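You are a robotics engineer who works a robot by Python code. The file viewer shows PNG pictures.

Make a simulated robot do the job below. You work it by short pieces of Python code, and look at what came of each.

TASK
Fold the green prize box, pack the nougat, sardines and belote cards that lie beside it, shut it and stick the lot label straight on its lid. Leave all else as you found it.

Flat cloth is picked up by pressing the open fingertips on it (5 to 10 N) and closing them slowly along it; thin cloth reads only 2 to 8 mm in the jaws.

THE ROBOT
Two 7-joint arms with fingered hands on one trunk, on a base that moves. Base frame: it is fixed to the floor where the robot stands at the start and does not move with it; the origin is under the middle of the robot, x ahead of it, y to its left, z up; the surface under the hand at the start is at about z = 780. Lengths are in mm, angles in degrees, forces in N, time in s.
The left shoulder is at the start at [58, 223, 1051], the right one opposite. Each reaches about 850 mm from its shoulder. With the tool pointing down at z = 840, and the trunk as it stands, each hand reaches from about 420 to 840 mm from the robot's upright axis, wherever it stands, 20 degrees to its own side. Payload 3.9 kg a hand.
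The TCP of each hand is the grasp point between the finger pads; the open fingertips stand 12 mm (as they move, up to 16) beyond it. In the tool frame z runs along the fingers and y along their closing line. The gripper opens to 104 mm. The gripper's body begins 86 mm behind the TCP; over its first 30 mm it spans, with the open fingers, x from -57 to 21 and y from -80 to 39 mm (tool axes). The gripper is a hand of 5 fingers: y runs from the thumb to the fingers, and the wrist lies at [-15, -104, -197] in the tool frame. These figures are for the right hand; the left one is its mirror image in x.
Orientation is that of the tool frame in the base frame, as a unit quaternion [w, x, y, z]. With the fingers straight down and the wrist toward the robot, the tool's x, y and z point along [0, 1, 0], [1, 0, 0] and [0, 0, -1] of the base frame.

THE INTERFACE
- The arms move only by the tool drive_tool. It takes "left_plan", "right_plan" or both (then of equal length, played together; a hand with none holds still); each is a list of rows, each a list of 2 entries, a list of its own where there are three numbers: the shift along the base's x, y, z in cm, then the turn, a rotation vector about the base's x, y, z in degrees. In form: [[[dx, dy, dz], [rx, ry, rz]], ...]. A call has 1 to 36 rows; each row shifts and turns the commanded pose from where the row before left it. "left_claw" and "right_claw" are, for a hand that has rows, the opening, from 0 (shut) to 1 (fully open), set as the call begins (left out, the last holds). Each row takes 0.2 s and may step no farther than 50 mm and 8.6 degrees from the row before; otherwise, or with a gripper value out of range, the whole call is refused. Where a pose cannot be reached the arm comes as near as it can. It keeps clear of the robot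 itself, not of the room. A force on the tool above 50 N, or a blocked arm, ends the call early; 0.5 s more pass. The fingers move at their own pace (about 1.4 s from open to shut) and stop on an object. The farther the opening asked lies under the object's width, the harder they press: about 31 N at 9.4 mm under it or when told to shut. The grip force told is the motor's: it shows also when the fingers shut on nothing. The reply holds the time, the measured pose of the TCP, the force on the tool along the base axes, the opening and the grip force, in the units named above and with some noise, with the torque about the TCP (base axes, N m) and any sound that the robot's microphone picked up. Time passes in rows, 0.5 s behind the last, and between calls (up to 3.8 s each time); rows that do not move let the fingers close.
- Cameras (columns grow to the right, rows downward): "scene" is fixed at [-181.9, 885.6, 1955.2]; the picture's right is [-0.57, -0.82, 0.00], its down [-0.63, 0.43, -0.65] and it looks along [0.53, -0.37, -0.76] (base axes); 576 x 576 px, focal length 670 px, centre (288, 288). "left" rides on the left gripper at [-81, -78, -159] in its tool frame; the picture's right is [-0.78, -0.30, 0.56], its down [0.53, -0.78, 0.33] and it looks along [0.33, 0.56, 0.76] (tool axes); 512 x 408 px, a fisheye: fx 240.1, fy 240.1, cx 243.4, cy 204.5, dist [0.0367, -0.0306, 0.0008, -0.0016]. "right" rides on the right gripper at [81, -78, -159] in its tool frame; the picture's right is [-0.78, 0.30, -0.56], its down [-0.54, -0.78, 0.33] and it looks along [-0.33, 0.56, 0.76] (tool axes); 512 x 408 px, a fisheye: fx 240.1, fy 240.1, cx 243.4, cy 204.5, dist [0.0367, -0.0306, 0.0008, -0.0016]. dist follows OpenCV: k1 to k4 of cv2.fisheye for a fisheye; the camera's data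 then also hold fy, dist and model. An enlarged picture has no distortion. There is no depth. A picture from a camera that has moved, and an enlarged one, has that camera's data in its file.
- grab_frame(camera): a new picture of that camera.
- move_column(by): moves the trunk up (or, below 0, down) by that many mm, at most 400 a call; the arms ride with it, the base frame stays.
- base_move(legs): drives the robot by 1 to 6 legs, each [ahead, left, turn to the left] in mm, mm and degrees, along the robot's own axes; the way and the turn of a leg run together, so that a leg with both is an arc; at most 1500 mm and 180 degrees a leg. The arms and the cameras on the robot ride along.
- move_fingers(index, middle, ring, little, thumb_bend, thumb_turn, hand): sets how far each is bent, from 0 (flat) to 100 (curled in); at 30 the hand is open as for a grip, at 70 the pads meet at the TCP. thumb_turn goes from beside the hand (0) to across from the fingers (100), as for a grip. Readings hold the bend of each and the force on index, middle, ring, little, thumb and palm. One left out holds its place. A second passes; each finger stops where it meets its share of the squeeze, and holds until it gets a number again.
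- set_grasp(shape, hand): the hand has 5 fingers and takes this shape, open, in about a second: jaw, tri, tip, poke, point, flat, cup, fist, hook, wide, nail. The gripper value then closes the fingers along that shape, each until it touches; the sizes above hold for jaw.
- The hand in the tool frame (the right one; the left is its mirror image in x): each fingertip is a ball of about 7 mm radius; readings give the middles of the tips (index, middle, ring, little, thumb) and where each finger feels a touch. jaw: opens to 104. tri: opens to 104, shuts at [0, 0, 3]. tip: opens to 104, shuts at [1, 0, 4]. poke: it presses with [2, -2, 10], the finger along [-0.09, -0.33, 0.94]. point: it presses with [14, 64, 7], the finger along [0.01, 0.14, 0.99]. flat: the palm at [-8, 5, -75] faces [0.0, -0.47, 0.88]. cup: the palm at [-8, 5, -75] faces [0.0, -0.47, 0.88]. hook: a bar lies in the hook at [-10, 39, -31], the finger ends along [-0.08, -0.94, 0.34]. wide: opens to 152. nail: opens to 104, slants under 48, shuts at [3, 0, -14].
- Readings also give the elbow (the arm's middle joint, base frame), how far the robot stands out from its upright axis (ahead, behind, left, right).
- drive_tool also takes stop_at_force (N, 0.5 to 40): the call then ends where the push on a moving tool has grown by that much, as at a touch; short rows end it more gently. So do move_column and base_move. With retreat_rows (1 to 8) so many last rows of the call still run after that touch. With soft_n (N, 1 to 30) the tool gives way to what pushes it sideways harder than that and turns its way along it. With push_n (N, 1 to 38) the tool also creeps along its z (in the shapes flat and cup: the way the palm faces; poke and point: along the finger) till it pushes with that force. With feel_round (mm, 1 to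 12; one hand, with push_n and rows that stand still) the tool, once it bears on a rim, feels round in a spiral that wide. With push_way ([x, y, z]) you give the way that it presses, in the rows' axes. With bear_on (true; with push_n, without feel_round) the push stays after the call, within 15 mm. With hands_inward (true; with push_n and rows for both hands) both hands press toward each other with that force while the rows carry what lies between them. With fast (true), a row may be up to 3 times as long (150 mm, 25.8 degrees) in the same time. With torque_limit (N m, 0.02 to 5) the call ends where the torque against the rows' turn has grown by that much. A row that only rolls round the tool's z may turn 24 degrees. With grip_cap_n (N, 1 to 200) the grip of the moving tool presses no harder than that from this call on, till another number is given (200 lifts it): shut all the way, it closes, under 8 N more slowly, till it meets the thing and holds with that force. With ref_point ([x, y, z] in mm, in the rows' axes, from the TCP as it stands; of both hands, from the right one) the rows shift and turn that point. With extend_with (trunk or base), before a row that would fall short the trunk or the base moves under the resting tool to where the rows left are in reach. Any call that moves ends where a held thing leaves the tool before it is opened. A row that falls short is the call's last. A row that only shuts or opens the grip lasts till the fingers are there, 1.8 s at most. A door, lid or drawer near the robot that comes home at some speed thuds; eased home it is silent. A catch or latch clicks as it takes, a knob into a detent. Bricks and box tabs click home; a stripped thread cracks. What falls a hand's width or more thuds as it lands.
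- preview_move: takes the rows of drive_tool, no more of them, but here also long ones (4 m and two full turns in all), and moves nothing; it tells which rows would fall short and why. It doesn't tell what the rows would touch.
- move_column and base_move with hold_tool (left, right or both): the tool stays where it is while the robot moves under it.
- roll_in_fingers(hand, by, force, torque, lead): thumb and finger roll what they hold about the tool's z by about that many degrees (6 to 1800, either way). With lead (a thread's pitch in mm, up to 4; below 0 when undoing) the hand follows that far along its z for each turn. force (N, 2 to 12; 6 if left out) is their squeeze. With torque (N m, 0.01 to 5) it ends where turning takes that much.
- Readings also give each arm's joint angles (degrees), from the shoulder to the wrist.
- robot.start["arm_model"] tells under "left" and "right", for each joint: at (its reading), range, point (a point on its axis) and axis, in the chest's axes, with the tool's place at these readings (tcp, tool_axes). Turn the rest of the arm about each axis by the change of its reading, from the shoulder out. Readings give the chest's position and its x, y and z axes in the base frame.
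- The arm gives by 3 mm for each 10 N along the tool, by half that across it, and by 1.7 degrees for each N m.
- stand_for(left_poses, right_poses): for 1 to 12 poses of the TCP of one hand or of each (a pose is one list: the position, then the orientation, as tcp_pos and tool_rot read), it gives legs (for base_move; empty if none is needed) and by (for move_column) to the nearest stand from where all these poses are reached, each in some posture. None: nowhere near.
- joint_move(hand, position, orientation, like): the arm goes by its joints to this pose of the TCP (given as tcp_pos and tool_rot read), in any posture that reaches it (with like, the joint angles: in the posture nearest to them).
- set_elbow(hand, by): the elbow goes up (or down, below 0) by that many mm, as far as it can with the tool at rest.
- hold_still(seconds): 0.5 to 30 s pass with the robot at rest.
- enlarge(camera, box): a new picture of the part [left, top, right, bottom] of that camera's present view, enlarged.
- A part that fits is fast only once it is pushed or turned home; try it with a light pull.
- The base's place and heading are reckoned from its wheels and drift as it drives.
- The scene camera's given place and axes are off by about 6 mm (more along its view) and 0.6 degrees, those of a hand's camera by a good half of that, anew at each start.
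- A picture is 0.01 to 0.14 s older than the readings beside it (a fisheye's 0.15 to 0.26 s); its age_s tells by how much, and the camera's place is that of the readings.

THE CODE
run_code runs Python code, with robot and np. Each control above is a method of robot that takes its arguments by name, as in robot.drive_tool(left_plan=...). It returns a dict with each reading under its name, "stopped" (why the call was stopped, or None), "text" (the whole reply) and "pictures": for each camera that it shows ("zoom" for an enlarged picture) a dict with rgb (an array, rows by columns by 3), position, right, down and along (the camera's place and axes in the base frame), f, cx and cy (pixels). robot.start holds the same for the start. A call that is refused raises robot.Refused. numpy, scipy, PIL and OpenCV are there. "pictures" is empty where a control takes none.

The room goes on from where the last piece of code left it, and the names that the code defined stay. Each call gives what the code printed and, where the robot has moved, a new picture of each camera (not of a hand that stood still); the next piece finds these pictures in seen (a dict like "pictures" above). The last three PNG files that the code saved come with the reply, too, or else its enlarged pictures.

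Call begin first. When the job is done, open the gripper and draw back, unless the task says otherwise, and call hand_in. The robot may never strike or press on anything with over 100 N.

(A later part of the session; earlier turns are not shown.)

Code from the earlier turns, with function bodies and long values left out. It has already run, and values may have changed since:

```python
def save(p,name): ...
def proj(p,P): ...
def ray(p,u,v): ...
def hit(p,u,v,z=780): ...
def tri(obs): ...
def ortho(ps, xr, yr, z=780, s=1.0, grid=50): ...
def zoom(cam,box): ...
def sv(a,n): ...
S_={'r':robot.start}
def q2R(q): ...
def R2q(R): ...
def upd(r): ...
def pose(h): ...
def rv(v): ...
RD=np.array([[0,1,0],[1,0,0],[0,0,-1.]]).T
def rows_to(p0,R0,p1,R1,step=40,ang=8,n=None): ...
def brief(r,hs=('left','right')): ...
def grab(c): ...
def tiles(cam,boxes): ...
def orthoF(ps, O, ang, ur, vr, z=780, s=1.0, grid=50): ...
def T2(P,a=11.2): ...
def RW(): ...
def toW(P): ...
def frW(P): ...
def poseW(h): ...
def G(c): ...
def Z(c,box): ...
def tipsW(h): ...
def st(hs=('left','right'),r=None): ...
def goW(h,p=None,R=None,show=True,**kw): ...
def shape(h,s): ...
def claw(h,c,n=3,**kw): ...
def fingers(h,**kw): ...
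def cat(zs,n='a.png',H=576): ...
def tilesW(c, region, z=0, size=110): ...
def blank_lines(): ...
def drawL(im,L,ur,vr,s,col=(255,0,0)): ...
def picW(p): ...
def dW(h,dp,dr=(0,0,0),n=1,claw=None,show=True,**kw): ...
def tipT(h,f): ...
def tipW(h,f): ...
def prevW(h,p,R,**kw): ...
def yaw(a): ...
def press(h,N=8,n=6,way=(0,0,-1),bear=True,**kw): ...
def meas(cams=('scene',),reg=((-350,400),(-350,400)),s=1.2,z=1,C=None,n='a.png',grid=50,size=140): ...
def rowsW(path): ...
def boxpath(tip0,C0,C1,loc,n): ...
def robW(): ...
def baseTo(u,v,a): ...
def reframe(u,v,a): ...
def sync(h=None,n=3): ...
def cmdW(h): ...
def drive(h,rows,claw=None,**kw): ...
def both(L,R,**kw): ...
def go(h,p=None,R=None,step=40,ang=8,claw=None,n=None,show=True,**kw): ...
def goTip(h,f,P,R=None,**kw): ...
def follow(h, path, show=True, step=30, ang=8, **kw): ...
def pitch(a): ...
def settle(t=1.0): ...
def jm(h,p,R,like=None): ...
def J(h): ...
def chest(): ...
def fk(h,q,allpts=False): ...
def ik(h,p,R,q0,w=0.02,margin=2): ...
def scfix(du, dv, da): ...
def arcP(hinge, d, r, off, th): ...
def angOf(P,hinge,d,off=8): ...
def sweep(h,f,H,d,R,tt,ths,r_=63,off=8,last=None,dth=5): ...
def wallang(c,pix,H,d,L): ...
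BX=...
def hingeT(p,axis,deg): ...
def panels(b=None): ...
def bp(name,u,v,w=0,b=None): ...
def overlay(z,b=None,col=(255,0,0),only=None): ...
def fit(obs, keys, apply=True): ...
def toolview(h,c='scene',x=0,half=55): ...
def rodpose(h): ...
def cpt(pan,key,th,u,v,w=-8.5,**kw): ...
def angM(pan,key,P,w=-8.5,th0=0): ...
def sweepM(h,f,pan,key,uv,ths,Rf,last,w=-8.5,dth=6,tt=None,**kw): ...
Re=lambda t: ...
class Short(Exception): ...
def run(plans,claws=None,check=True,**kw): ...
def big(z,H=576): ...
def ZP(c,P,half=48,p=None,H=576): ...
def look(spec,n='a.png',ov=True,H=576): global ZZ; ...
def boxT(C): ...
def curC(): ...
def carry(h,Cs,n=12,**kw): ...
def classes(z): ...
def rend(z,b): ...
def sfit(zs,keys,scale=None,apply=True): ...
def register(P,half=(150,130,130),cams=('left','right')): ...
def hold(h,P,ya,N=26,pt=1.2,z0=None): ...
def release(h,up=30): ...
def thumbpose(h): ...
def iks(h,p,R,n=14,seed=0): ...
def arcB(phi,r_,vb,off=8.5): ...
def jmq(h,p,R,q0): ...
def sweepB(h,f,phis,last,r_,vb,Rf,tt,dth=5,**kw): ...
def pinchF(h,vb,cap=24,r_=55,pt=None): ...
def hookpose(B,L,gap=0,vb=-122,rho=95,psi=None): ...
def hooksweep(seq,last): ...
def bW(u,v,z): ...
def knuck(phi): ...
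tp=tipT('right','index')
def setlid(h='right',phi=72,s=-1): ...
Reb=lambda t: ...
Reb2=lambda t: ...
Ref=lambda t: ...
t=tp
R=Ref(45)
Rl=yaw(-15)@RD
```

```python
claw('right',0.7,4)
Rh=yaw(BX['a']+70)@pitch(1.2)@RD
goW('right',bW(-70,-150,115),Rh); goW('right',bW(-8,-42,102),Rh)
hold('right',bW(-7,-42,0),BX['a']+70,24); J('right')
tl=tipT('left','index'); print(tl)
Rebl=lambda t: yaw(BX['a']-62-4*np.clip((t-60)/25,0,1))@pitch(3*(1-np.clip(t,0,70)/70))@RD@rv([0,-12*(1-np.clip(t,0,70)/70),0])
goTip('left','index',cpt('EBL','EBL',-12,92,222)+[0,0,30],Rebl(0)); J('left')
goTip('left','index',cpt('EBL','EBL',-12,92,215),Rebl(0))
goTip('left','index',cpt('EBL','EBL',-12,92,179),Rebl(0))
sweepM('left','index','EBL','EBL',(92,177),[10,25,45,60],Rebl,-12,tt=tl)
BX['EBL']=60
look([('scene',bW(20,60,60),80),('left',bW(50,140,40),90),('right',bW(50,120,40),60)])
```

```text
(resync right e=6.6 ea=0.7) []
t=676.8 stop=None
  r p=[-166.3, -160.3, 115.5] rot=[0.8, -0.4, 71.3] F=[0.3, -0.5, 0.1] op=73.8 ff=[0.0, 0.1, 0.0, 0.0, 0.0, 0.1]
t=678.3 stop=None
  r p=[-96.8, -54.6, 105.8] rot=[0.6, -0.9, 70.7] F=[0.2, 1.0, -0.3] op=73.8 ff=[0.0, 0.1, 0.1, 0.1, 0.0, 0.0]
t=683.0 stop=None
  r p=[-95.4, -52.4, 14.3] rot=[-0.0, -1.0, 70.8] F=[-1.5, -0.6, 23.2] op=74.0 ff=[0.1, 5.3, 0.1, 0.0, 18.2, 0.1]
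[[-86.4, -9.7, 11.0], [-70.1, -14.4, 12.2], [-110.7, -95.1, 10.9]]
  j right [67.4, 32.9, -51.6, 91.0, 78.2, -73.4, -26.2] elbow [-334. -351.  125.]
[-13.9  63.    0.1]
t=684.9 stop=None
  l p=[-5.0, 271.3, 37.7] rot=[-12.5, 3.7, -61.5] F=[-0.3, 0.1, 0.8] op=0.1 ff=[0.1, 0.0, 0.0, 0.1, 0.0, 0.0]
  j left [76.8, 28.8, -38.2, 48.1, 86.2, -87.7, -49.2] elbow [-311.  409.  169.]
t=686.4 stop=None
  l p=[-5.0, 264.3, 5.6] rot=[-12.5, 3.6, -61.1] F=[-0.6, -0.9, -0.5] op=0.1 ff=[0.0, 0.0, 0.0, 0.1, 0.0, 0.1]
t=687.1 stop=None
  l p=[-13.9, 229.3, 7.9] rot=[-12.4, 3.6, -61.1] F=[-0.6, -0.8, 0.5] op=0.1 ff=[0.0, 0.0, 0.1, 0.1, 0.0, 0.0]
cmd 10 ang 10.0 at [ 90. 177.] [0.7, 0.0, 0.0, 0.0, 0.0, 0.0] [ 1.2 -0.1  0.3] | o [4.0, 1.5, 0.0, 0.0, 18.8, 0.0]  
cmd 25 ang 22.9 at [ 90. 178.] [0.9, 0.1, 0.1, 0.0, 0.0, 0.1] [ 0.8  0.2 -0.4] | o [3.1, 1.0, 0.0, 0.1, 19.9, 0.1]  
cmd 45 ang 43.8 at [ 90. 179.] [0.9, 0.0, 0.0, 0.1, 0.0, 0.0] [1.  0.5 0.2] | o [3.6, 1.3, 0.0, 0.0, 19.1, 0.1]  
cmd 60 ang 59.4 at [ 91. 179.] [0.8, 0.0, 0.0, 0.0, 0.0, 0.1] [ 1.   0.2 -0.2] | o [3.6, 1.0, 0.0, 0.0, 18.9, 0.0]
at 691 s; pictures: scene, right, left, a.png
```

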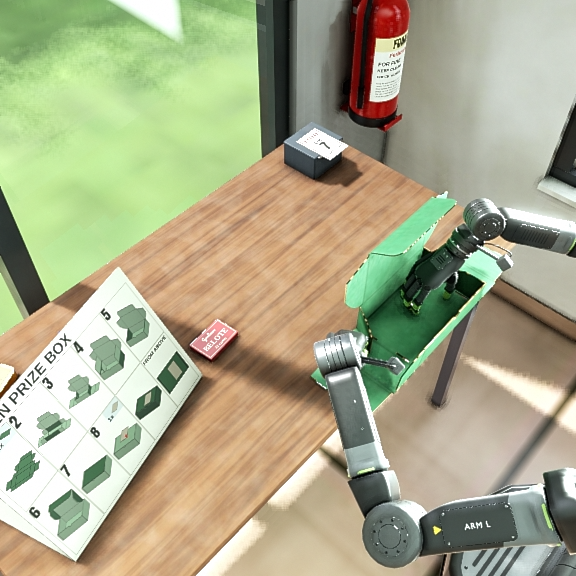

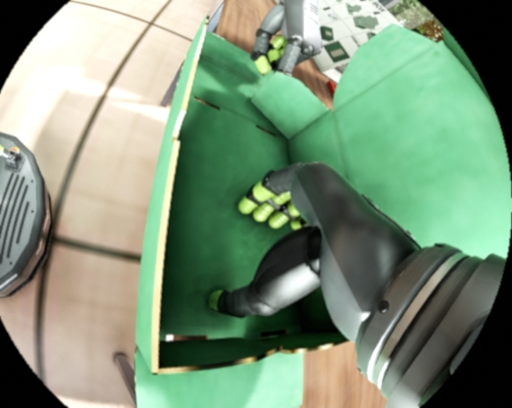

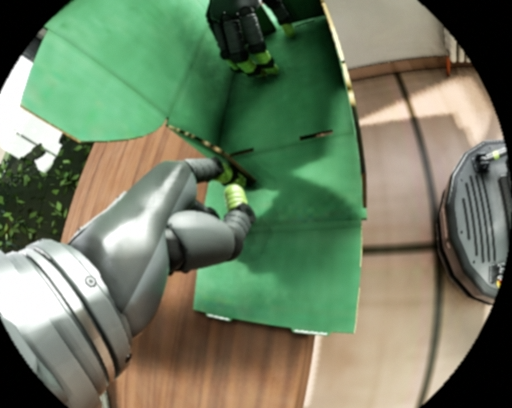

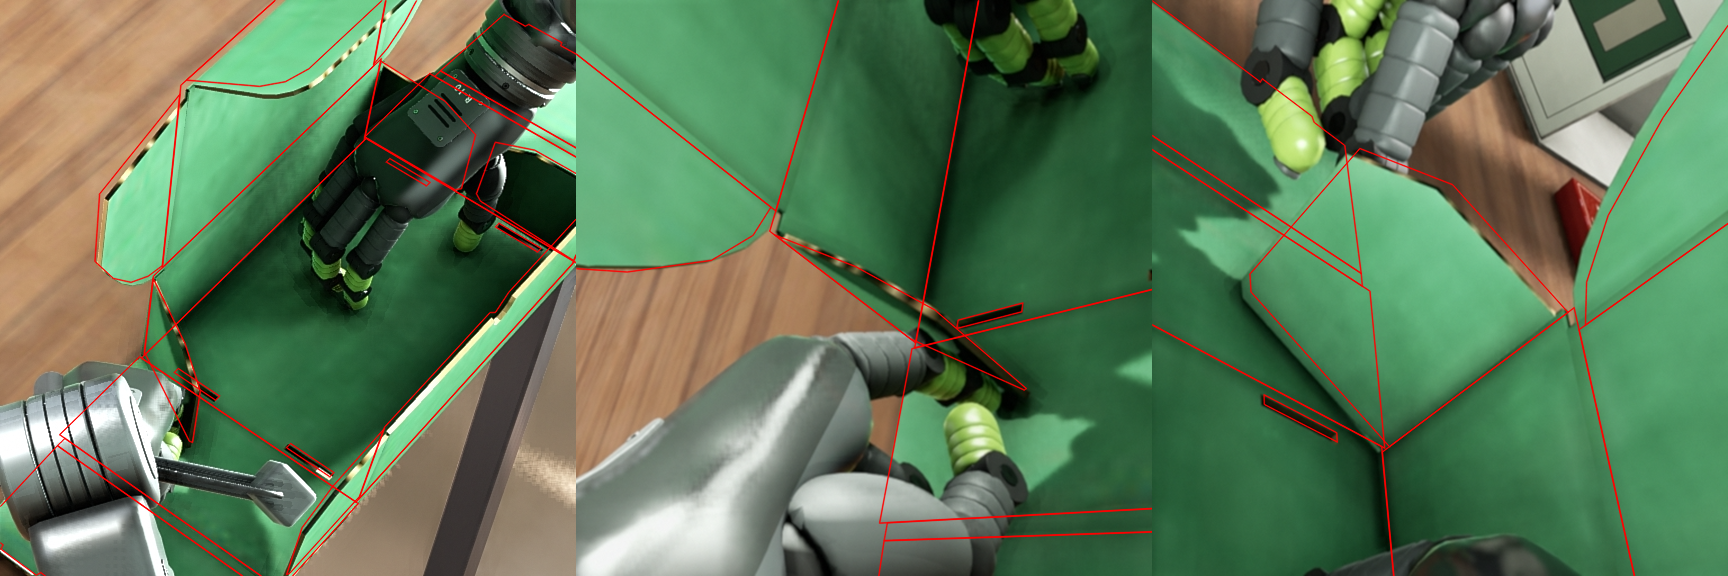

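```python
sweepM('left','index','EBL','EBL',(95,177),[85,110,131,110,95,85,75],Rebl,60,tt=tl)
BX['EBL']=90
Refl=lambda t: yaw(BX['a']-62-6*np.clip((t-45)/60,0,1))@RD
R=Refl(0); t=tl
follow('left',[(bW(10,175,30)-R@t,R),(bW(-10,225,40)-R@t,R),(bW(-100,225,30)-R@t,R),(cpt('EFL','EFL',-14,-94,180)-R@t,R)]); J('left')
sweepM('left','index','EFL','EFL',(-94,177),[10,25,45,65,85,110,131,110,95,85,75],Refl,-14,tt=tl)
dW('left',[0,50,40],n=3)
BX['EFL']=90
look([('scene',bW(0,60,60),80),('left',bW(0,120,40),90),('right',bW(0,120,40),70)])
```

```text
cmd 85 ang 85.4 at [ 93. 176.] [0.8, 0.0, 0.1, 0.0, 0.0, 0.0] [ 0.3  1.1 -1. ] | o [3.5, 1.2, 0.1, 0.0, 18.8, 0.1]  
cmd 110 ang 107.7 at [ 95. 178.] [0.8, 0.1, 0.1, 0.0, 0.0, 0.0] [-0.6  0.5  0.4] | o [3.7, 1.4, 0.0, 0.0, 18.3, 0.0]  
cmd 131 ang 132.2 at [ 94. 177.] [1.0, 0.1, 0.0, 0.0, 0.0, 0.1] [-0.5  1.9  0.8] | o [2.8, 1.2, 0.0, 0.1, 19.8, 0.0]  
cmd 110 ang 112.9 at [ 93. 176.] [0.3, 0.0, 0.0, 0.1, 0.1, 0.1] [-0.1 -0.8  0.2] | o [2.7, 1.2, 0.0, 0.0, 20.1, 0.0]  
cmd 95 ang 94.3 at [ 93. 177.] [0.2, 0.1, 0.0, 0.0, 0.1, 0.1] [-0.4 -0.3 -0.2] | o [3.3, 1.4, 0.0, 0.0, 19.2, 0.1]  
cmd 85 ang 84.8 at [ 94. 177.] [0.0, 0.0, 0.0, 0.0, 0.0, 0.0] [-0.3  0.8 -0.3] | o [3.1, 1.3, 0.1, 0.0, 19.6, 0.1]  
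cmd 75 ang 74.1 at [ 93. 177.] [0.1, 0.1, 0.1, 0.1, 0.1, 0.1] [0.5 0.1 0.7] | o [3.0, 1.1, 0.0, 0.0, 19.3, 0.0]  
t=700.8 stop=None
  l p=[-218.7, 225.7, 16.8] rot=[-0.0, -0.3, -61.4] F=[0.1, 0.2, -0.2] op=95.9 ff=[0.1, 0.0, 0.1, 0.0, 0.0, 0.0]
  j left [45.7, 56.5, -34.5, 122.0, 78.1, -72.5, -13.2] elbow [-459.  526.  121.]
cmd 10 ang 8.1 at [-95. 178.] [0.4, 0.0, 0.0, 0.1, 0.1, 0.0] [-0.4 -0.8  0.2] | o [3.2, 1.5, 0.0, 0.1, 18.3, 0.0]  
cmd 25 ang 24.2 at [-94. 176.] [1.1, 0.0, 0.0, 0.1, 0.0, 0.0] [-0.5 -0.6  0. ] | o [2.8, 1.4, 0.0, 0.1, 18.7, 0.0]  
cmd 45 ang 42.4 at [-94. 178.] [1.0, 0.1, 0.1, 0.0, 0.0, 0.1] [-1.1  1.  -0.5] | o [2.8, 1.3, 0.0, 0.0, 19.1, 0.0]  
cmd 65 ang 64.6 at [-93. 177.] [1.0, 0.0, 0.0, 0.1, 0.0, 0.0] [-0.3  0.6  0.2] | o [2.7, 1.7, 0.0, 0.1, 19.1, 0.1]  
cmd 85 ang 84.3 at [-93. 176.] [0.8, 0.0, 0.2, 0.1, 0.0, 0.0] [-0.6  1.  -0.9] | o [2.4, 1.7, 0.0, 0.0, 19.5, 0.1]  
cmd 110 ang 109.7 at [-93. 177.] [0.8, 0.0, 0.1, 0.0, 0.0, 0.0] [0.2 0.3 0.3] | o [2.4, 1.6, 0.0, 0.0, 20.0, 0.0]  
cmd 131 ang 132.2 at [-93. 178.] [0.9, 0.0, 0.0, 0.0, 0.0, 0.0] [0.1 1.  0.3] | o [2.4, 1.8, 0.1, 0.0, 20.1, 0.0]  
cmd 110 ang 112.9 at [-94. 176.] [0.4, 0.0, 0.0, 0.0, 0.0, 0.0] [ 0.1  0.3 -0.3] | o [2.2, 1.6, 0.1, 0.0, 20.4, 0.0]  
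cmd 95 ang 95.4 at [-95. 177.] [0.2, 0.1, 0.1, 0.0, 0.1, 0.1] [-0.8  0.5 -0.1] | o [2.3, 1.6, 0.0, 0.0, 20.2, 0.0]  
cmd 85 ang 85.1 at [-94. 177.] [0.0, 0.0, 0.0, 0.0, 0.0, 0.0] [ 0.   1.1 -0.8] | o [2.4, 1.5, 0.1, 0.0, 20.2, 0.1]  
cmd 75 ang 74.1 at [-94. 177.] [0.1, 0.0, 0.0, 0.0, 0.1, 0.0] [-0.   0.4 -1.2] | o [1.9, 1.8, 0.0, 0.0, 19.8, 0.0]  
t=713.0 stop=None
  l p=[-134.4, 243.4, 59.3] rot=[0.2, -0.1, -64.3] F=[0.7, 0.5, -0.3] op=0.2 ff=[0.0, 0.0, 0.0, 0.0, 0.1, 0.1]
at 713 s; pictures: scene, left, a.png
```

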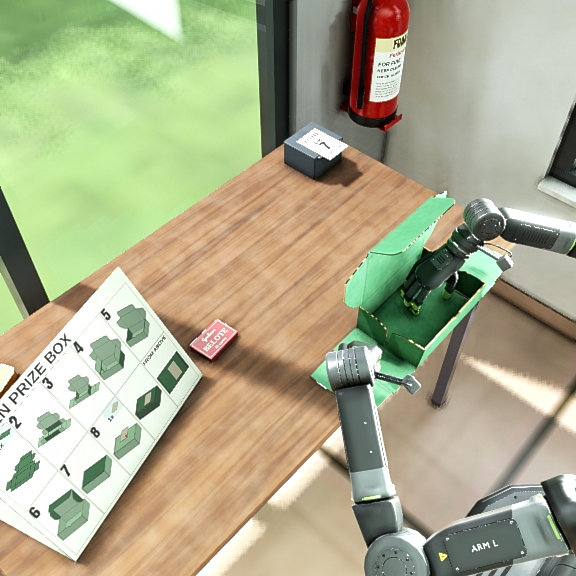

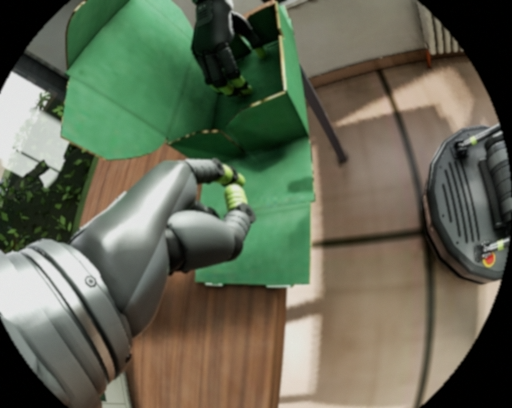

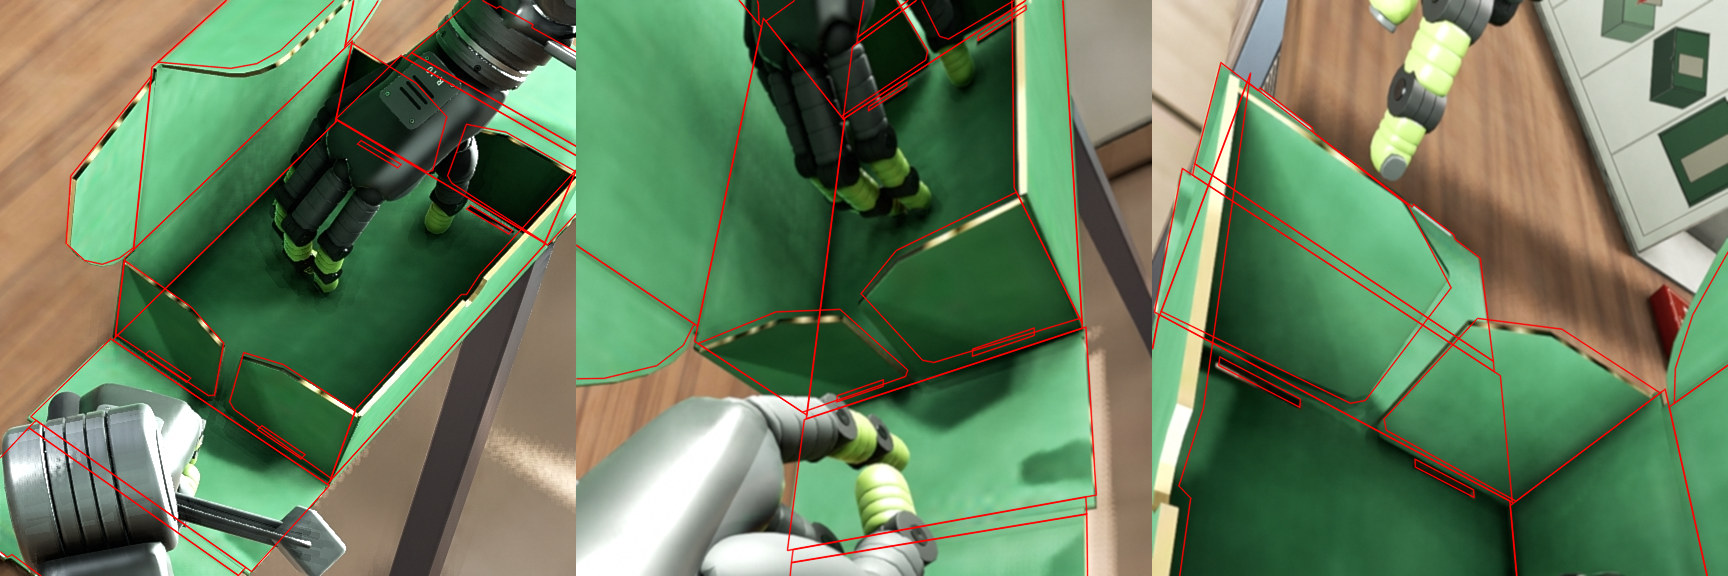

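```python
def nudge(h,s,phi):
    R=yaw(BX['a']-s*45)@pitch(20)@RD; t=tipT(h,'index')
    follow(h,[(P-R@t,R) for P in (bW(10,215*s,130),bW(30,135*s,150))],show=False)
    follow(h,[(bW(u,135*s,150)-R@t,R) for u in np.linspace(55,78.5+150/np.tan(np.radians(phi))-9,8)],show=False)
    print(S_['r'][h+'_finger forces'])
    follow(h,[(bW(u,135*s,150)-R@t,R) for u in (80,70,50)]+[(bW(20,225*s,140)-R@t,R)])
nudge('left',1,83)
goW('left',[-200,330,110],yaw(-50)@pitch(25)@RD); J('left')
thumbpose('left'); ttl=tipT('left','thumb')
BX['B']=84; BX['F']=88
look([('scene',bW(0,0,90),110),('left',bW(0,60,80),130)],H=700); sfit(ZZ,['u','v','a','B','L']); cat([overlay(z) for z in ZZ],H=700)
```

```text
[0.2, 0.0, 0.0, 0.0, 0.1, 0.1]
t=718.9 stop=None
  l p=[-111.0, 267.4, 117.5] rot=[-7.5, -19.0, -43.9] F=[-0.0, 0.4, 0.3] op=0.2 ff=[0.0, 0.1, 0.1, 0.0, 0.0, 0.0]
t=720.0 stop=None
  l p=[-201.0, 329.5, 110.3] rot=[-10.8, -23.6, -49.2] F=[0.5, 0.6, 0.1] op=0.2 ff=[0.0, 0.0, 0.0, 0.0, 0.1, 0.0]
  j left [5.7, 68.4, 15.1, 118.9, 105.3, -54.0, -32.6] elbow [-579.  564.  151.]
left [98.0, 98.0, 98.0, 98.0, 46.0, 100.0] [[-5.1, -9.3, -55.1], [10.5, -8.8, -54.5], [25.2, -12.6, -58.6], [35.0, -12.2, -65.2], [-2.1, -25.9, -14.7]]
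{'u': -92.6, 'v': -10.3, 'a': 0.9, 'B': 82.5, 'L': 0.4} miss 3893.0
at 726 s; pictures: scene, left, a.png
```

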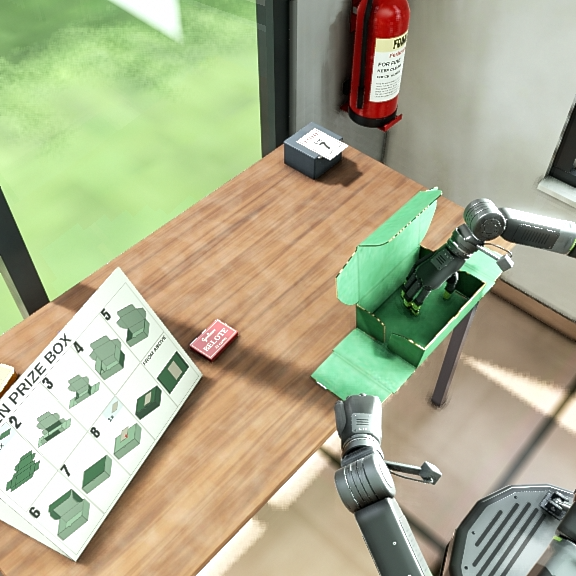

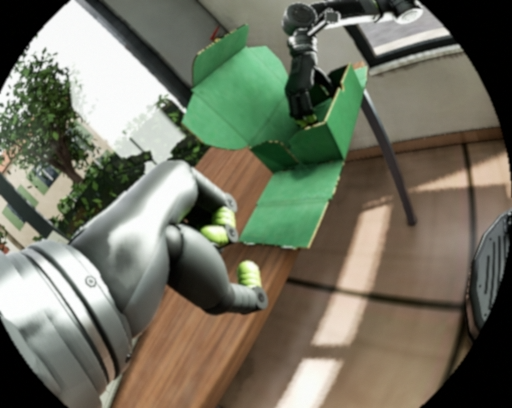

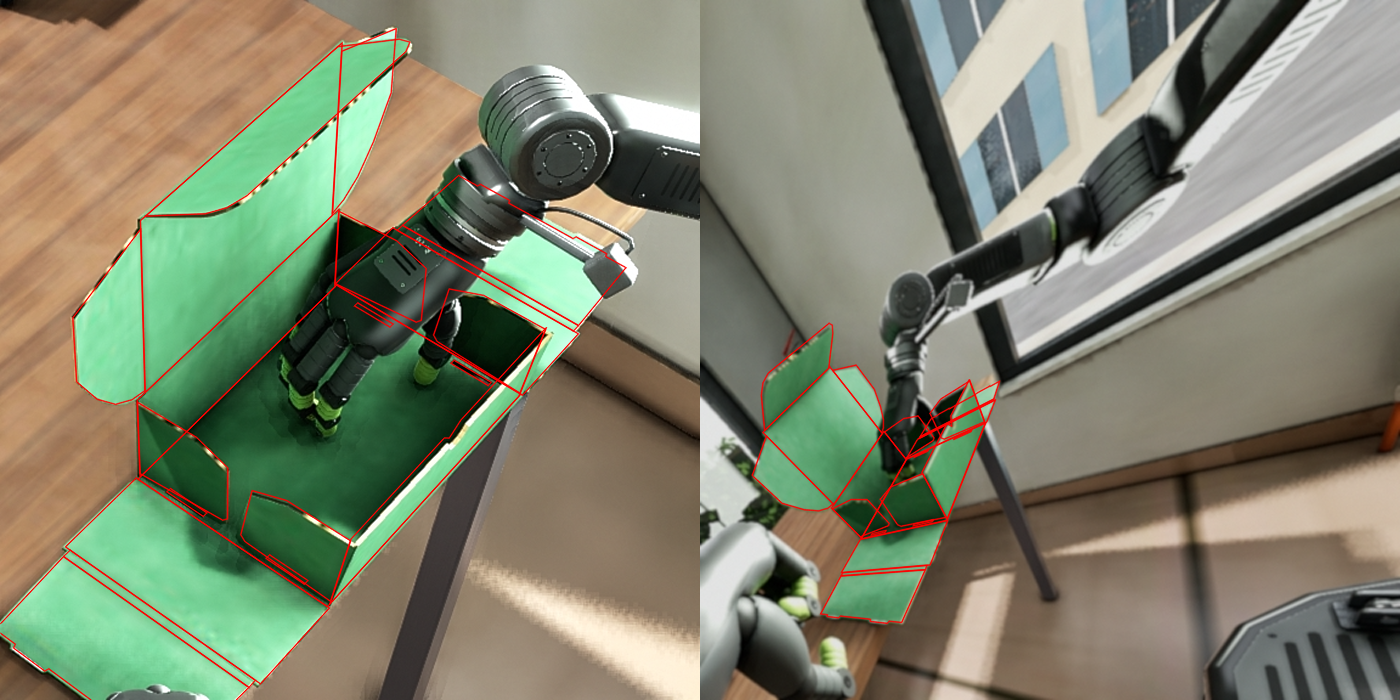

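```python
def arcS(s,phi,r_,ub,off=8.5):
    t=np.radians(phi); return bW(ub,s*(120+r_*np.cos(t)+off*np.sin(t)),r_*np.sin(t)-off*np.cos(t))
def liftS(h,s,phis,last,tt):
    R=yaw(BX['a']-50*s)@pitch(25)@RD
    for ph in phis:
        ts=np.linspace(last,ph,max(2,int(abs(ph-last)/5)+1))[1:]; last=ph
        r=follow(h,[(arcS(s,t,147-9*np.clip(t/50,0,1),-61+6*np.clip(t/50,0,1))-R@tt,R) for t in ts],show=False); o='left' if h=='right' else 'right'
        print(ph,r[h+'_finger forces'],(RW().T@np.array(r[h+'_wrist_force'])).round(1),'| o',r[o+'_finger forces'],r[h+'_joint angles'][:3],r['stopped'] or '')
        if r['stopped']: break
Rs=yaw(BX['a']-50)@pitch(25)@RD
goTip('left','thumb',bW(-90,300,30),Rs); goTip('left','thumb',bW(-88,298,-13),Rs); goTip('left','thumb',bW(-61,267,-12),Rs,step=12); J('left')
liftS('left',1,[5,15,30,45,60],0,ttl)
BX['SL']=52; BX['RL']=8; BX['IL']=8
look([('scene',bW(0,140,70),80),('left',bW(0,170,70),110),('right',bW(0,150,70),80)])
```

```text
t=726.7 stop=None
  l p=[-167.4, 266.0, 27.9] rot=[-10.8, -23.4, -48.8] F=[-0.0, 0.7, 0.6] op=28.2 ff=[0.0, 0.0, 0.0, 0.1, 0.0, 0.0]
t=728.1 stop=None
  l p=[-163.9, 264.8, -14.8] rot=[-10.7, -23.3, -48.8] F=[-0.0, 0.4, -0.1] op=28.2 ff=[0.0, 0.1, 0.0, 0.0, 0.1, 0.0]
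t=729.3 stop=None
  l p=[-136.2, 235.7, -13.2] rot=[-10.7, -23.3, -48.8] F=[0.5, -0.2, -0.5] op=28.2 ff=[0.0, 0.1, 0.0, 0.0, 0.0, 0.0]
  j left [26.1, 50.5, -20.3, 110.3, 79.9, -45.3, -28.8] elbow [-509.  507.   68.]
5 [0.0, 0.1, 0.0, 0.0, 0.3, 0.0] [-0.6 -0.4  0.1] | o [3.5, 2.3, 0.1, 0.1, 19.5, 0.0] [27.7, 51.1, -19.9] 
15 [0.1, 0.0, 0.0, 0.1, 0.7, 0.1] [-0.4 -0.1  0.6] | o [3.6, 2.0, 0.1, 0.1, 19.3, 0.1] [30.9, 51.4, -20.0] 
30 [0.0, 0.0, 0.0, 0.1, 1.1, 0.0] [ 0.   0.5 -0.8] | o [3.5, 2.1, 0.0, 0.0, 19.7, 0.0] [36.3, 50.6, -21.0] 
45 [0.1, 0.0, 0.1, 0.0, 1.2, 0.0] [-0.3  1.   0.3] | o [3.6, 2.2, 0.1, 0.0, 19.4, 0.0] [42.6, 47.8, -23.3] 
60 [0.1, 4.3, 0.0, 0.0, 5.7, 0.0] [2.  2.4 0. ] | o [3.8, 2.1, 0.0, 0.0, 19.5, 0.0] [48.3, 44.3, -26.0]
at 734 s; pictures: scene, left, a.png
```

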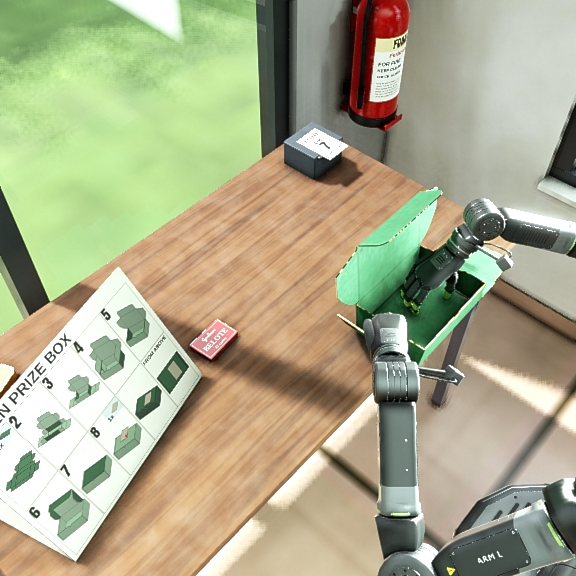

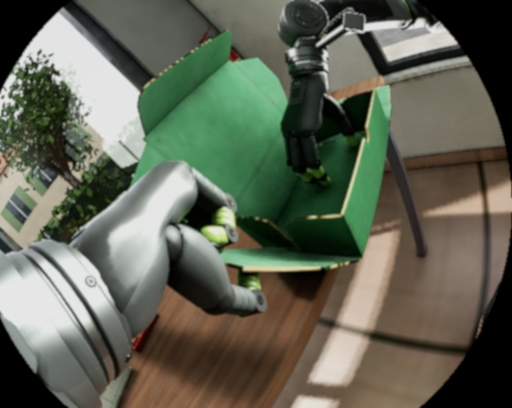

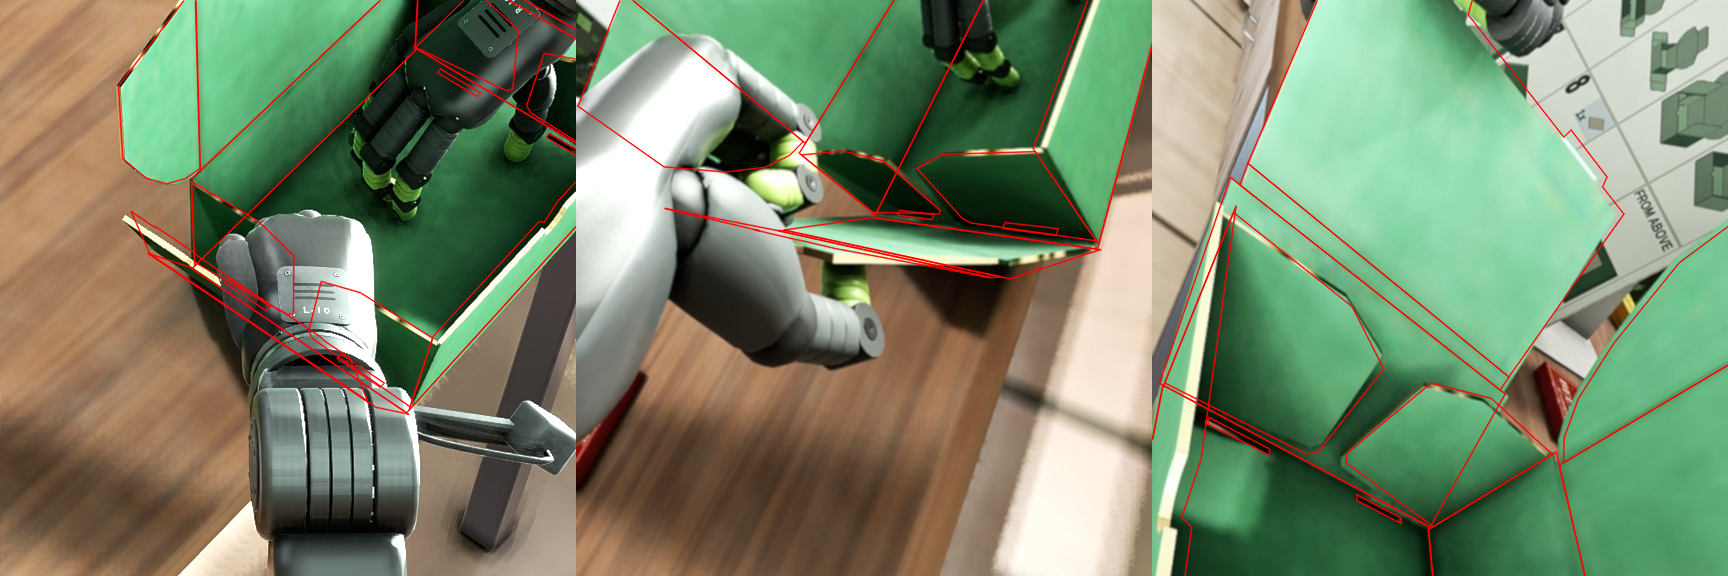

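```python
Rs2=yaw(BX['a']-75)@pitch(30)@RD
goTip('left','thumb',arcS(1,59,146,-52),Rs2,n=5)
for ph in (68,78,88):
    r=goTip('left','thumb',arcS(1,ph,145,-50),Rs2,n=3,show=False); print(ph,r['left_finger forces'],(RW().T@np.array(r['left_wrist_force'])).round(1))
J('left')
BX['SL']=83; BX['RL']=5; BX['IL']=5
look([('scene',bW(0,120,80),80),('left',bW(0,120,80),110),('right',bW(0,120,80),80)])
```

```text
t=735.3 stop=stopped in row 5 (left hand): the held thing left the tool; the commanded pose is now the measured one
  l p=[-134.7, 162.7, 120.4] rot=[-16.7, -24.9, -64.7] F=[0.0, 0.1, 0.1] op=28.8 ff=[0.1, 0.0, 0.0, 0.0, 0.6, 0.1]
68 [0.0, 0.1, 0.1, 0.0, 1.1, 0.0] [-0.1  2.1  0.1]
78 [0.0, 0.1, 0.1, 0.0, 0.8, 0.0] [ 0.5  0.1 -0.8]
88 [0.0, 0.0, 0.0, 0.1, 0.6, 0.1] [ 0.3  0.8 -0.9]
  j left [58.0, 33.8, -30.1, 105.4, 90.7, -66.2, -27.4] elbow [-366.  435.   97.]
at 738 s; pictures: scene, left, a.png
```

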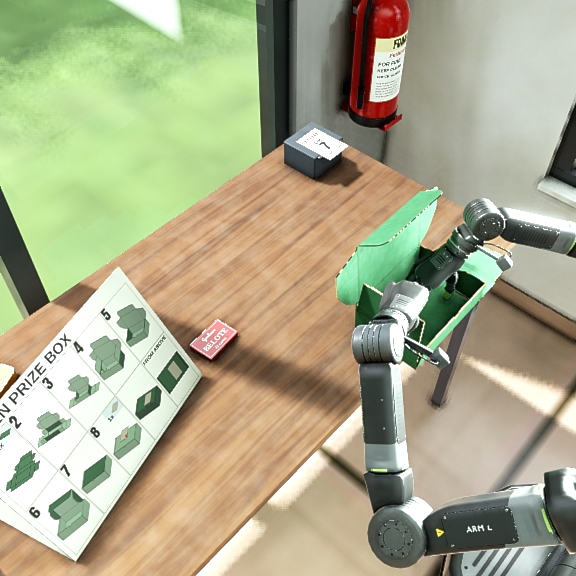

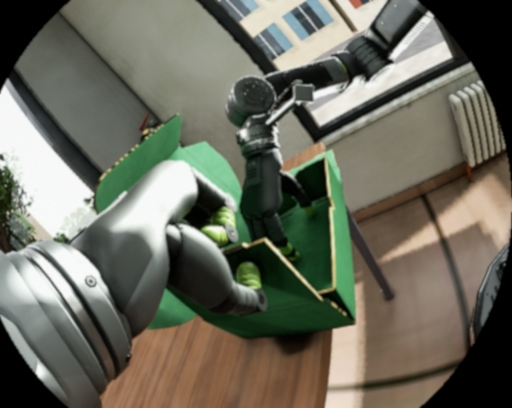

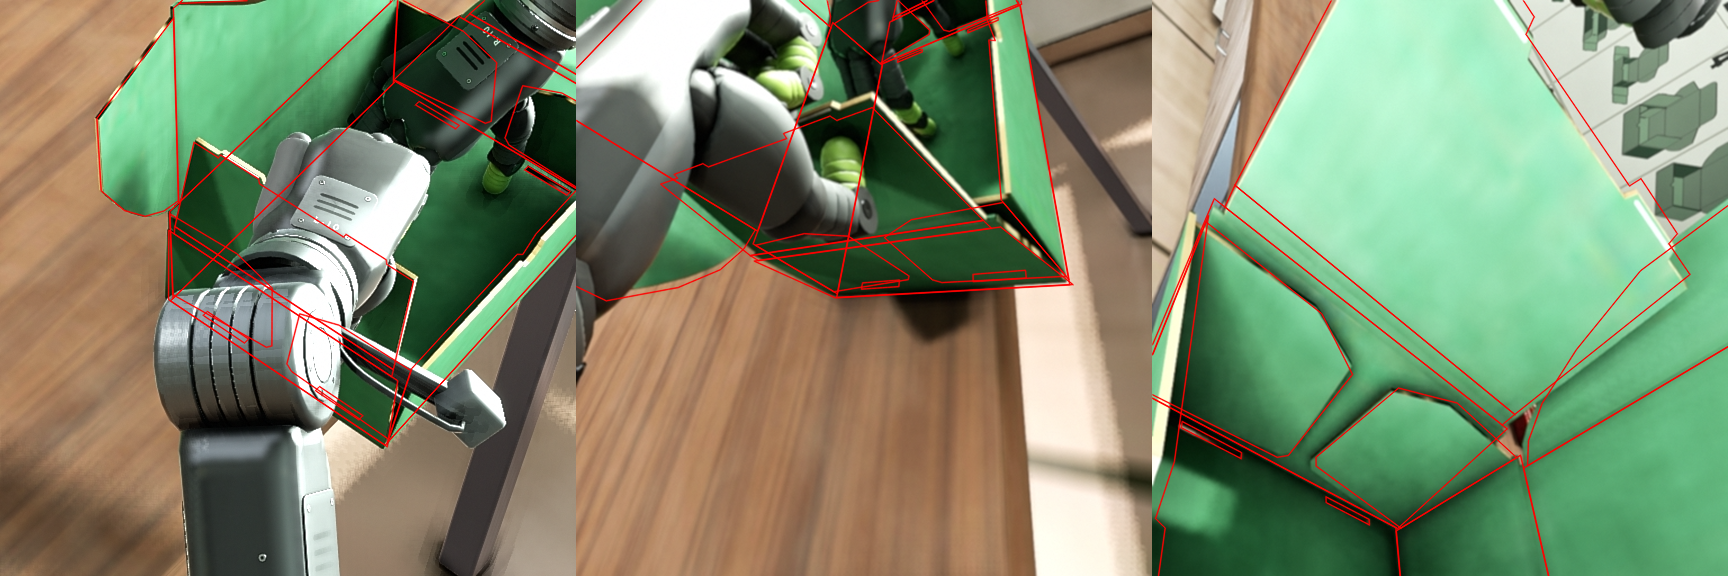

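```python
for ph in (75,62,52,44):
    r=goTip('left','thumb',arcS(1,ph,147,-50),Rs2,n=3,show=False); print(ph,r['left_finger forces'])
goTip('left','thumb',arcS(1,40,200,-50),Rs2)
goW('left',[-110,330,170],yaw(-80)@pitch(30)@RD); J('left')
shape('left','jaw'); r=claw('left',0.55,6,grip_cap_n=200); settle(0.5); print(S_['r']['left_fingertips'],S_['r']['left_opening'])
BX['SL']=52; BX['RL']=0; BX['IL']=0
look([('scene',bW(0,120,80),80),('left',bW(0,120,80),110),('right',bW(0,120,80),80)]); sfit(ZZ[:2],['SL','IL']); cat([overlay(z) for z in ZZ])
```

```text
75 [0.0, 0.0, 0.0, 0.0, 0.4, 0.1]
62 [0.1, 0.1, 0.0, 0.0, 0.2, 0.0]
52 [0.1, 0.0, 0.0, 0.0, 0.1, 0.0]
44 [0.1, 0.1, 0.1, 0.1, 0.0, 0.0]
t=743.7 stop=None
  l p=[-135.6, 238.5, 122.7] rot=[-19.3, -25.9, -72.4] F=[0.1, -1.0, -0.5] op=28.6 ff=[0.1, 0.0, 0.0, 0.0, 0.0, 0.0]
t=744.8 stop=None
  l p=[-108.6, 329.4, 167.8] rot=[-21.1, -24.9, -77.8] F=[-0.1, 0.0, -0.9] op=28.6 ff=[0.0, 0.0, 0.0, 0.0, 0.0, 0.1]
  j left [62.7, 47.1, -16.2, 74.1, 114.5, -94.4, -58.6] elbow [-392.  497.  146.]
[[-5.1, 35.1, 3.5], [10.9, 36.2, 4.3], [26.8, 35.7, 0.8], [42.2, 38.4, -12.1], [-0.4, -35.7, 3.3]] 57.0
{'SL': 44.7, 'IL': 1.6} miss 4785.0
at 748 s; pictures: scene, left, a.png
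```

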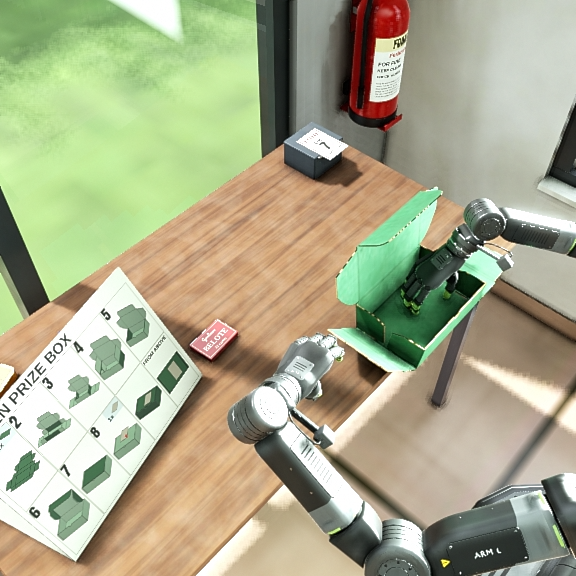

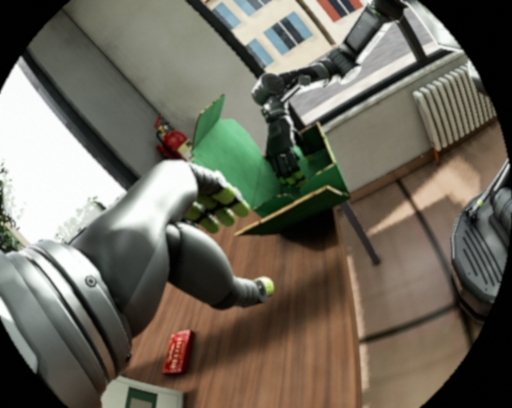

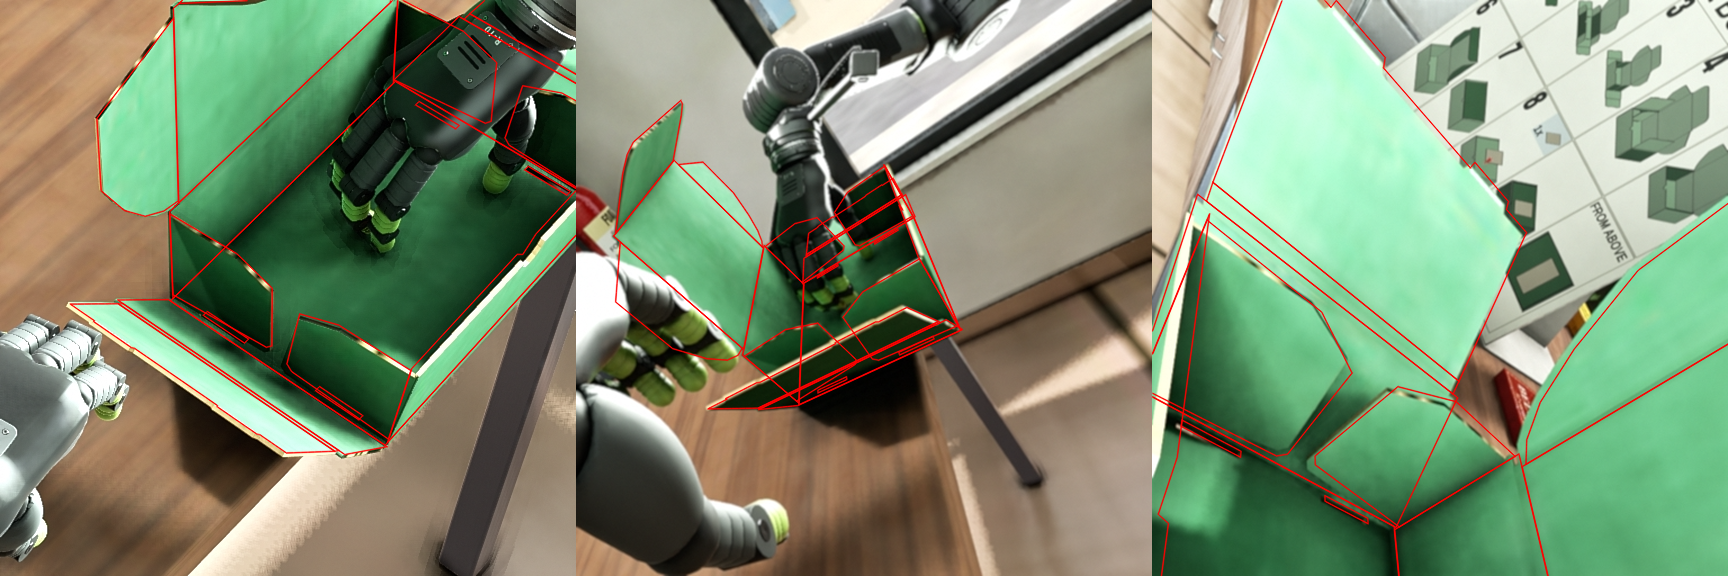

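```python
def rollpose(s,S,phi,pt,half=35.5,r_=58,ub=-10,thumb=None,gap=0):
    # cross-section: v outward (positive), z up.  returns TCP in W, R
    Sr=np.radians(S); top=np.array([120.3+76*np.cos(Sr),0.7+76*np.sin(Sr)])
    a1=np.radians(S+phi/2); hin=top+7*np.array([np.cos(a1),np.sin(a1)])
    al=np.radians(S+phi); e=np.array([np.cos(al),np.sin(al)]); n=np.array([np.sin(al),-np.cos(al)])  # outer-face normal
    p=np.radians(pt); ey=np.array([-np.cos(p),np.sin(p)]); ez=np.array([-np.sin(p),-np.cos(p)])
    balls=[((half,3.7),7.3),((half+8.5,-8.5),9)]
    offs=[(y*ey+z*ez,r) for (y,z),r in balls]
    k=int(np.argmin([o@n-r for o,r in offs])); o,r=offs[k]
    c=hin+r_*e+(r+1.5+gap)*n-o
    th=c+(-half)*ey+3.3*ez
    if thumb is not None:
        dr=(thumb-th[0])/e[0]; c=c+dr*e; th=th+dr*e; r_=r_+dr
    R=yaw(BX['a']-90*s)@pitch(pt)@RD
    return bW(ub,s*c[0],c[1]),R,dict(r=round(r_,1),thumb=th.round(1).tolist(),ball=k)
seqA=[(45,0,52,60),(60,3,47,60),(75,6,41,59),(90,8,35,58),(90,25,30,58),(90,45,25,58)]
for S,ph,pt,r_ in seqA: print(S,ph,rollpose(1,S,ph,pt,r_=r_)[2])
p,R,_=rollpose(1,45,0,52,r_=95,gap=18); goW('left',p,R); J('left')
p,R,_=rollpose(1,45,0,52,r_=62,gap=12); goW('left',p,R,step=15)
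def rollseq(h,s,seq,last,nsub=4,**kw):
    for cur in seq:
        path=[]
        for t in np.linspace(0,1,nsub+1)[1:]:
            S,ph,pt,r_=np.array(last)*(1-t)+np.array(cur)*t; path.append(rollpose(s,S,ph,pt,r_=r_,**kw)[:2])
        last=cur; r=follow(h,path,show=False); o='left' if h=='right' else 'right'
        print(cur,r[h+'_finger forces'],(RW().T@np.array(r[h+'_wrist_force'])).round(1),'| o',r[o+'_finger forces'],r['stopped'] or '')
        if r['stopped']: break
    return last
last=rollseq('left',1,seqA[1:],seqA[0]); J('left')
BX['SL']=89; BX['RL']=22; BX['IL']=22
look([('scene',bW(0,100,80),80),('left',bW(0,100,80),90),('right',bW(0,110,80),80)])
```

```text
45 0 {'r': 60, 'thumb': [268.5, 24.5], 'ball': 1}
60 3 {'r': 60, 'thumb': [243.8, 55.2], 'ball': 1}
75 6 {'r': 59, 'thumb': [213.3, 76.5], 'ball': 1}
90 8 {'r': 58, 'thumb': [178.8, 101.9], 'ball': 0}
90 25 {'r': 58, 'thumb': [163.9, 104.7], 'ball': 0}
90 45 {'r': 58, 'thumb': [147.3, 100.8], 'ball': 0}
t=750.2 stop=None
  l p=[-105.8, 274.3, 66.5] rot=[-39.9, -40.9, -82.4] F=[-1.2, -0.6, 0.3] op=57.0 ff=[0.0, 0.1, 0.0, 0.0, 0.0, 0.0]
  j left [51.4, 34.4, -13.0, 59.2, 124.6, -97.1, -81.2] elbow [-389.  442.   76.]
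t=751.2 stop=None
  l p=[-105.7, 245.6, 47.8] rot=[-40.0, -40.8, -82.5] F=[-0.1, 0.1, -0.2] op=57.0 ff=[0.1, 0.0, 0.0, 0.0, 0.1, 0.0]
(60, 3, 47, 60) [0.1, 0.2, 0.1, 0.1, 0.1, 0.0] [-0.2  0.5 -0.4] | o [0.0, 6.2, 0.0, 0.0, 17.5, 0.0] 
(75, 6, 41, 59) [0.0, 0.4, 0.0, 0.1, 0.0, 0.0] [-0.2  0.   0.2] | o [0.0, 6.4, 0.0, 0.0, 17.3, 0.0] 
(90, 8, 35, 58) [0.1, 0.6, 0.1, 0.1, 0.0, 0.0] [ 0.1  0.8 -1. ] | o [0.0, 6.1, 0.0, 0.1, 18.1, 0.0] 
(90, 25, 30, 58) [0.9, 0.9, 0.0, 0.0, 0.0, 0.0] [0.6 1.1 1.2] | o [0.1, 6.0, 0.0, 0.1, 17.8, 0.0] 
(90, 45, 25, 58) [2.4, 0.0, 0.1, 0.0, 0.0, 0.0] [0.8 3.3 1.6] | o [0.1, 6.2, 0.0, 0.0, 17.8, 0.1] 
  j left [65.2, 27.4, -32.3, 84.0, 100.4, -81.6, -49.4] elbow [-332.  401.  118.]
at 758 s; pictures: scene, left, a.png
```

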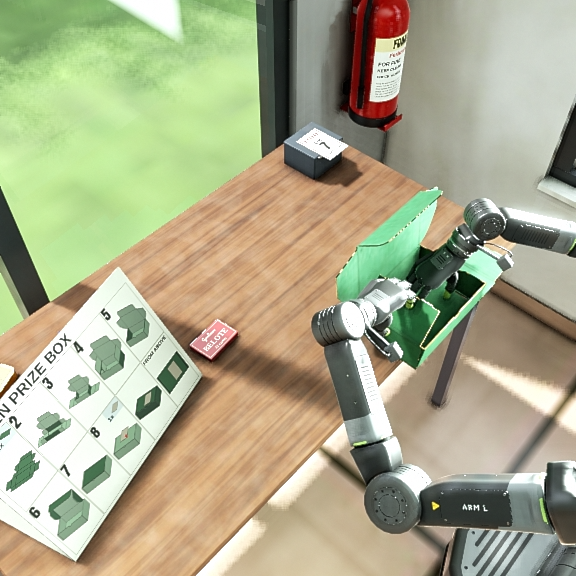

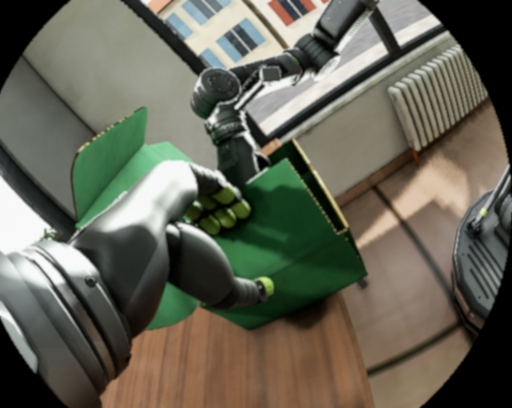

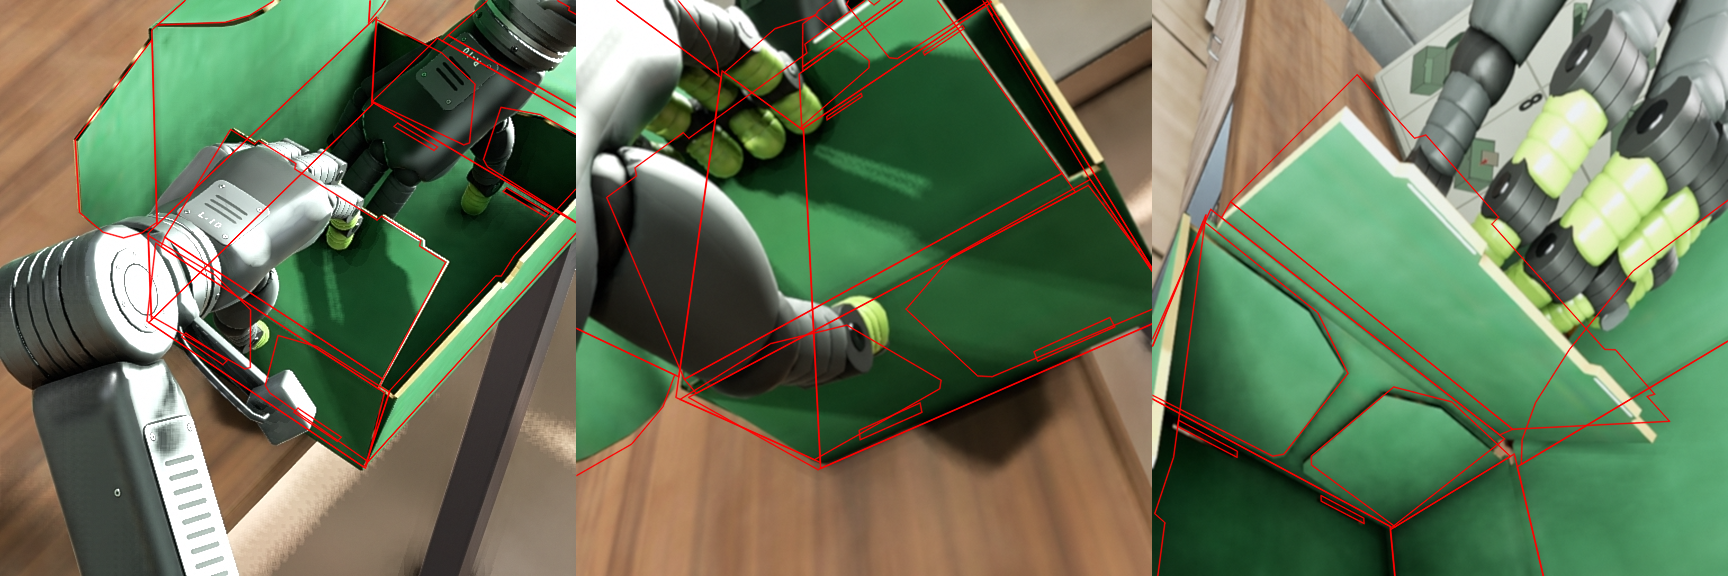

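```python
print(BX,last)
st()
```

```text
{'u': -92.63140914371, 'v': -10.252713949913534, 'a': 0.8600773510435464, 'F': 88, 'B': 82.50810760688073, 'L': 0.3685885041122061, 'T': 60.631027148431016, 'EFL': 90, 'EFR': 90, 'EBL': 90, 'EBR': 90, 'SL': 89, 'SR': 0.0, 'RL': 22, 'RR': 0.0, 'IL': 22, 'IR': 0.0, 'FL': 0.0, 'FR': 0.0, 'z': 1.0, 'tilt': 0.0, 'roll': 0.0} (90, 45, 25, 58)
t=757.7 stop=None
  l p=[-103.9, 106.0, 118.5] rot=[-19.5, -19.8, -87.6] F=[0.8, 3.3, 1.6] op=56.8 ff=[2.4, 0.0, 0.1, 0.0, 0.0, 0.0]
  r p=[-94.8, -52.6, 14.3] rot=[-0.1, -1.0, 70.7] F=[-0.7, -0.1, 23.5] op=72.0 ff=[0.1, 6.2, 0.0, 0.0, 17.8, 0.1]
at 758 s; pictures: none, as the robot has not moved
```

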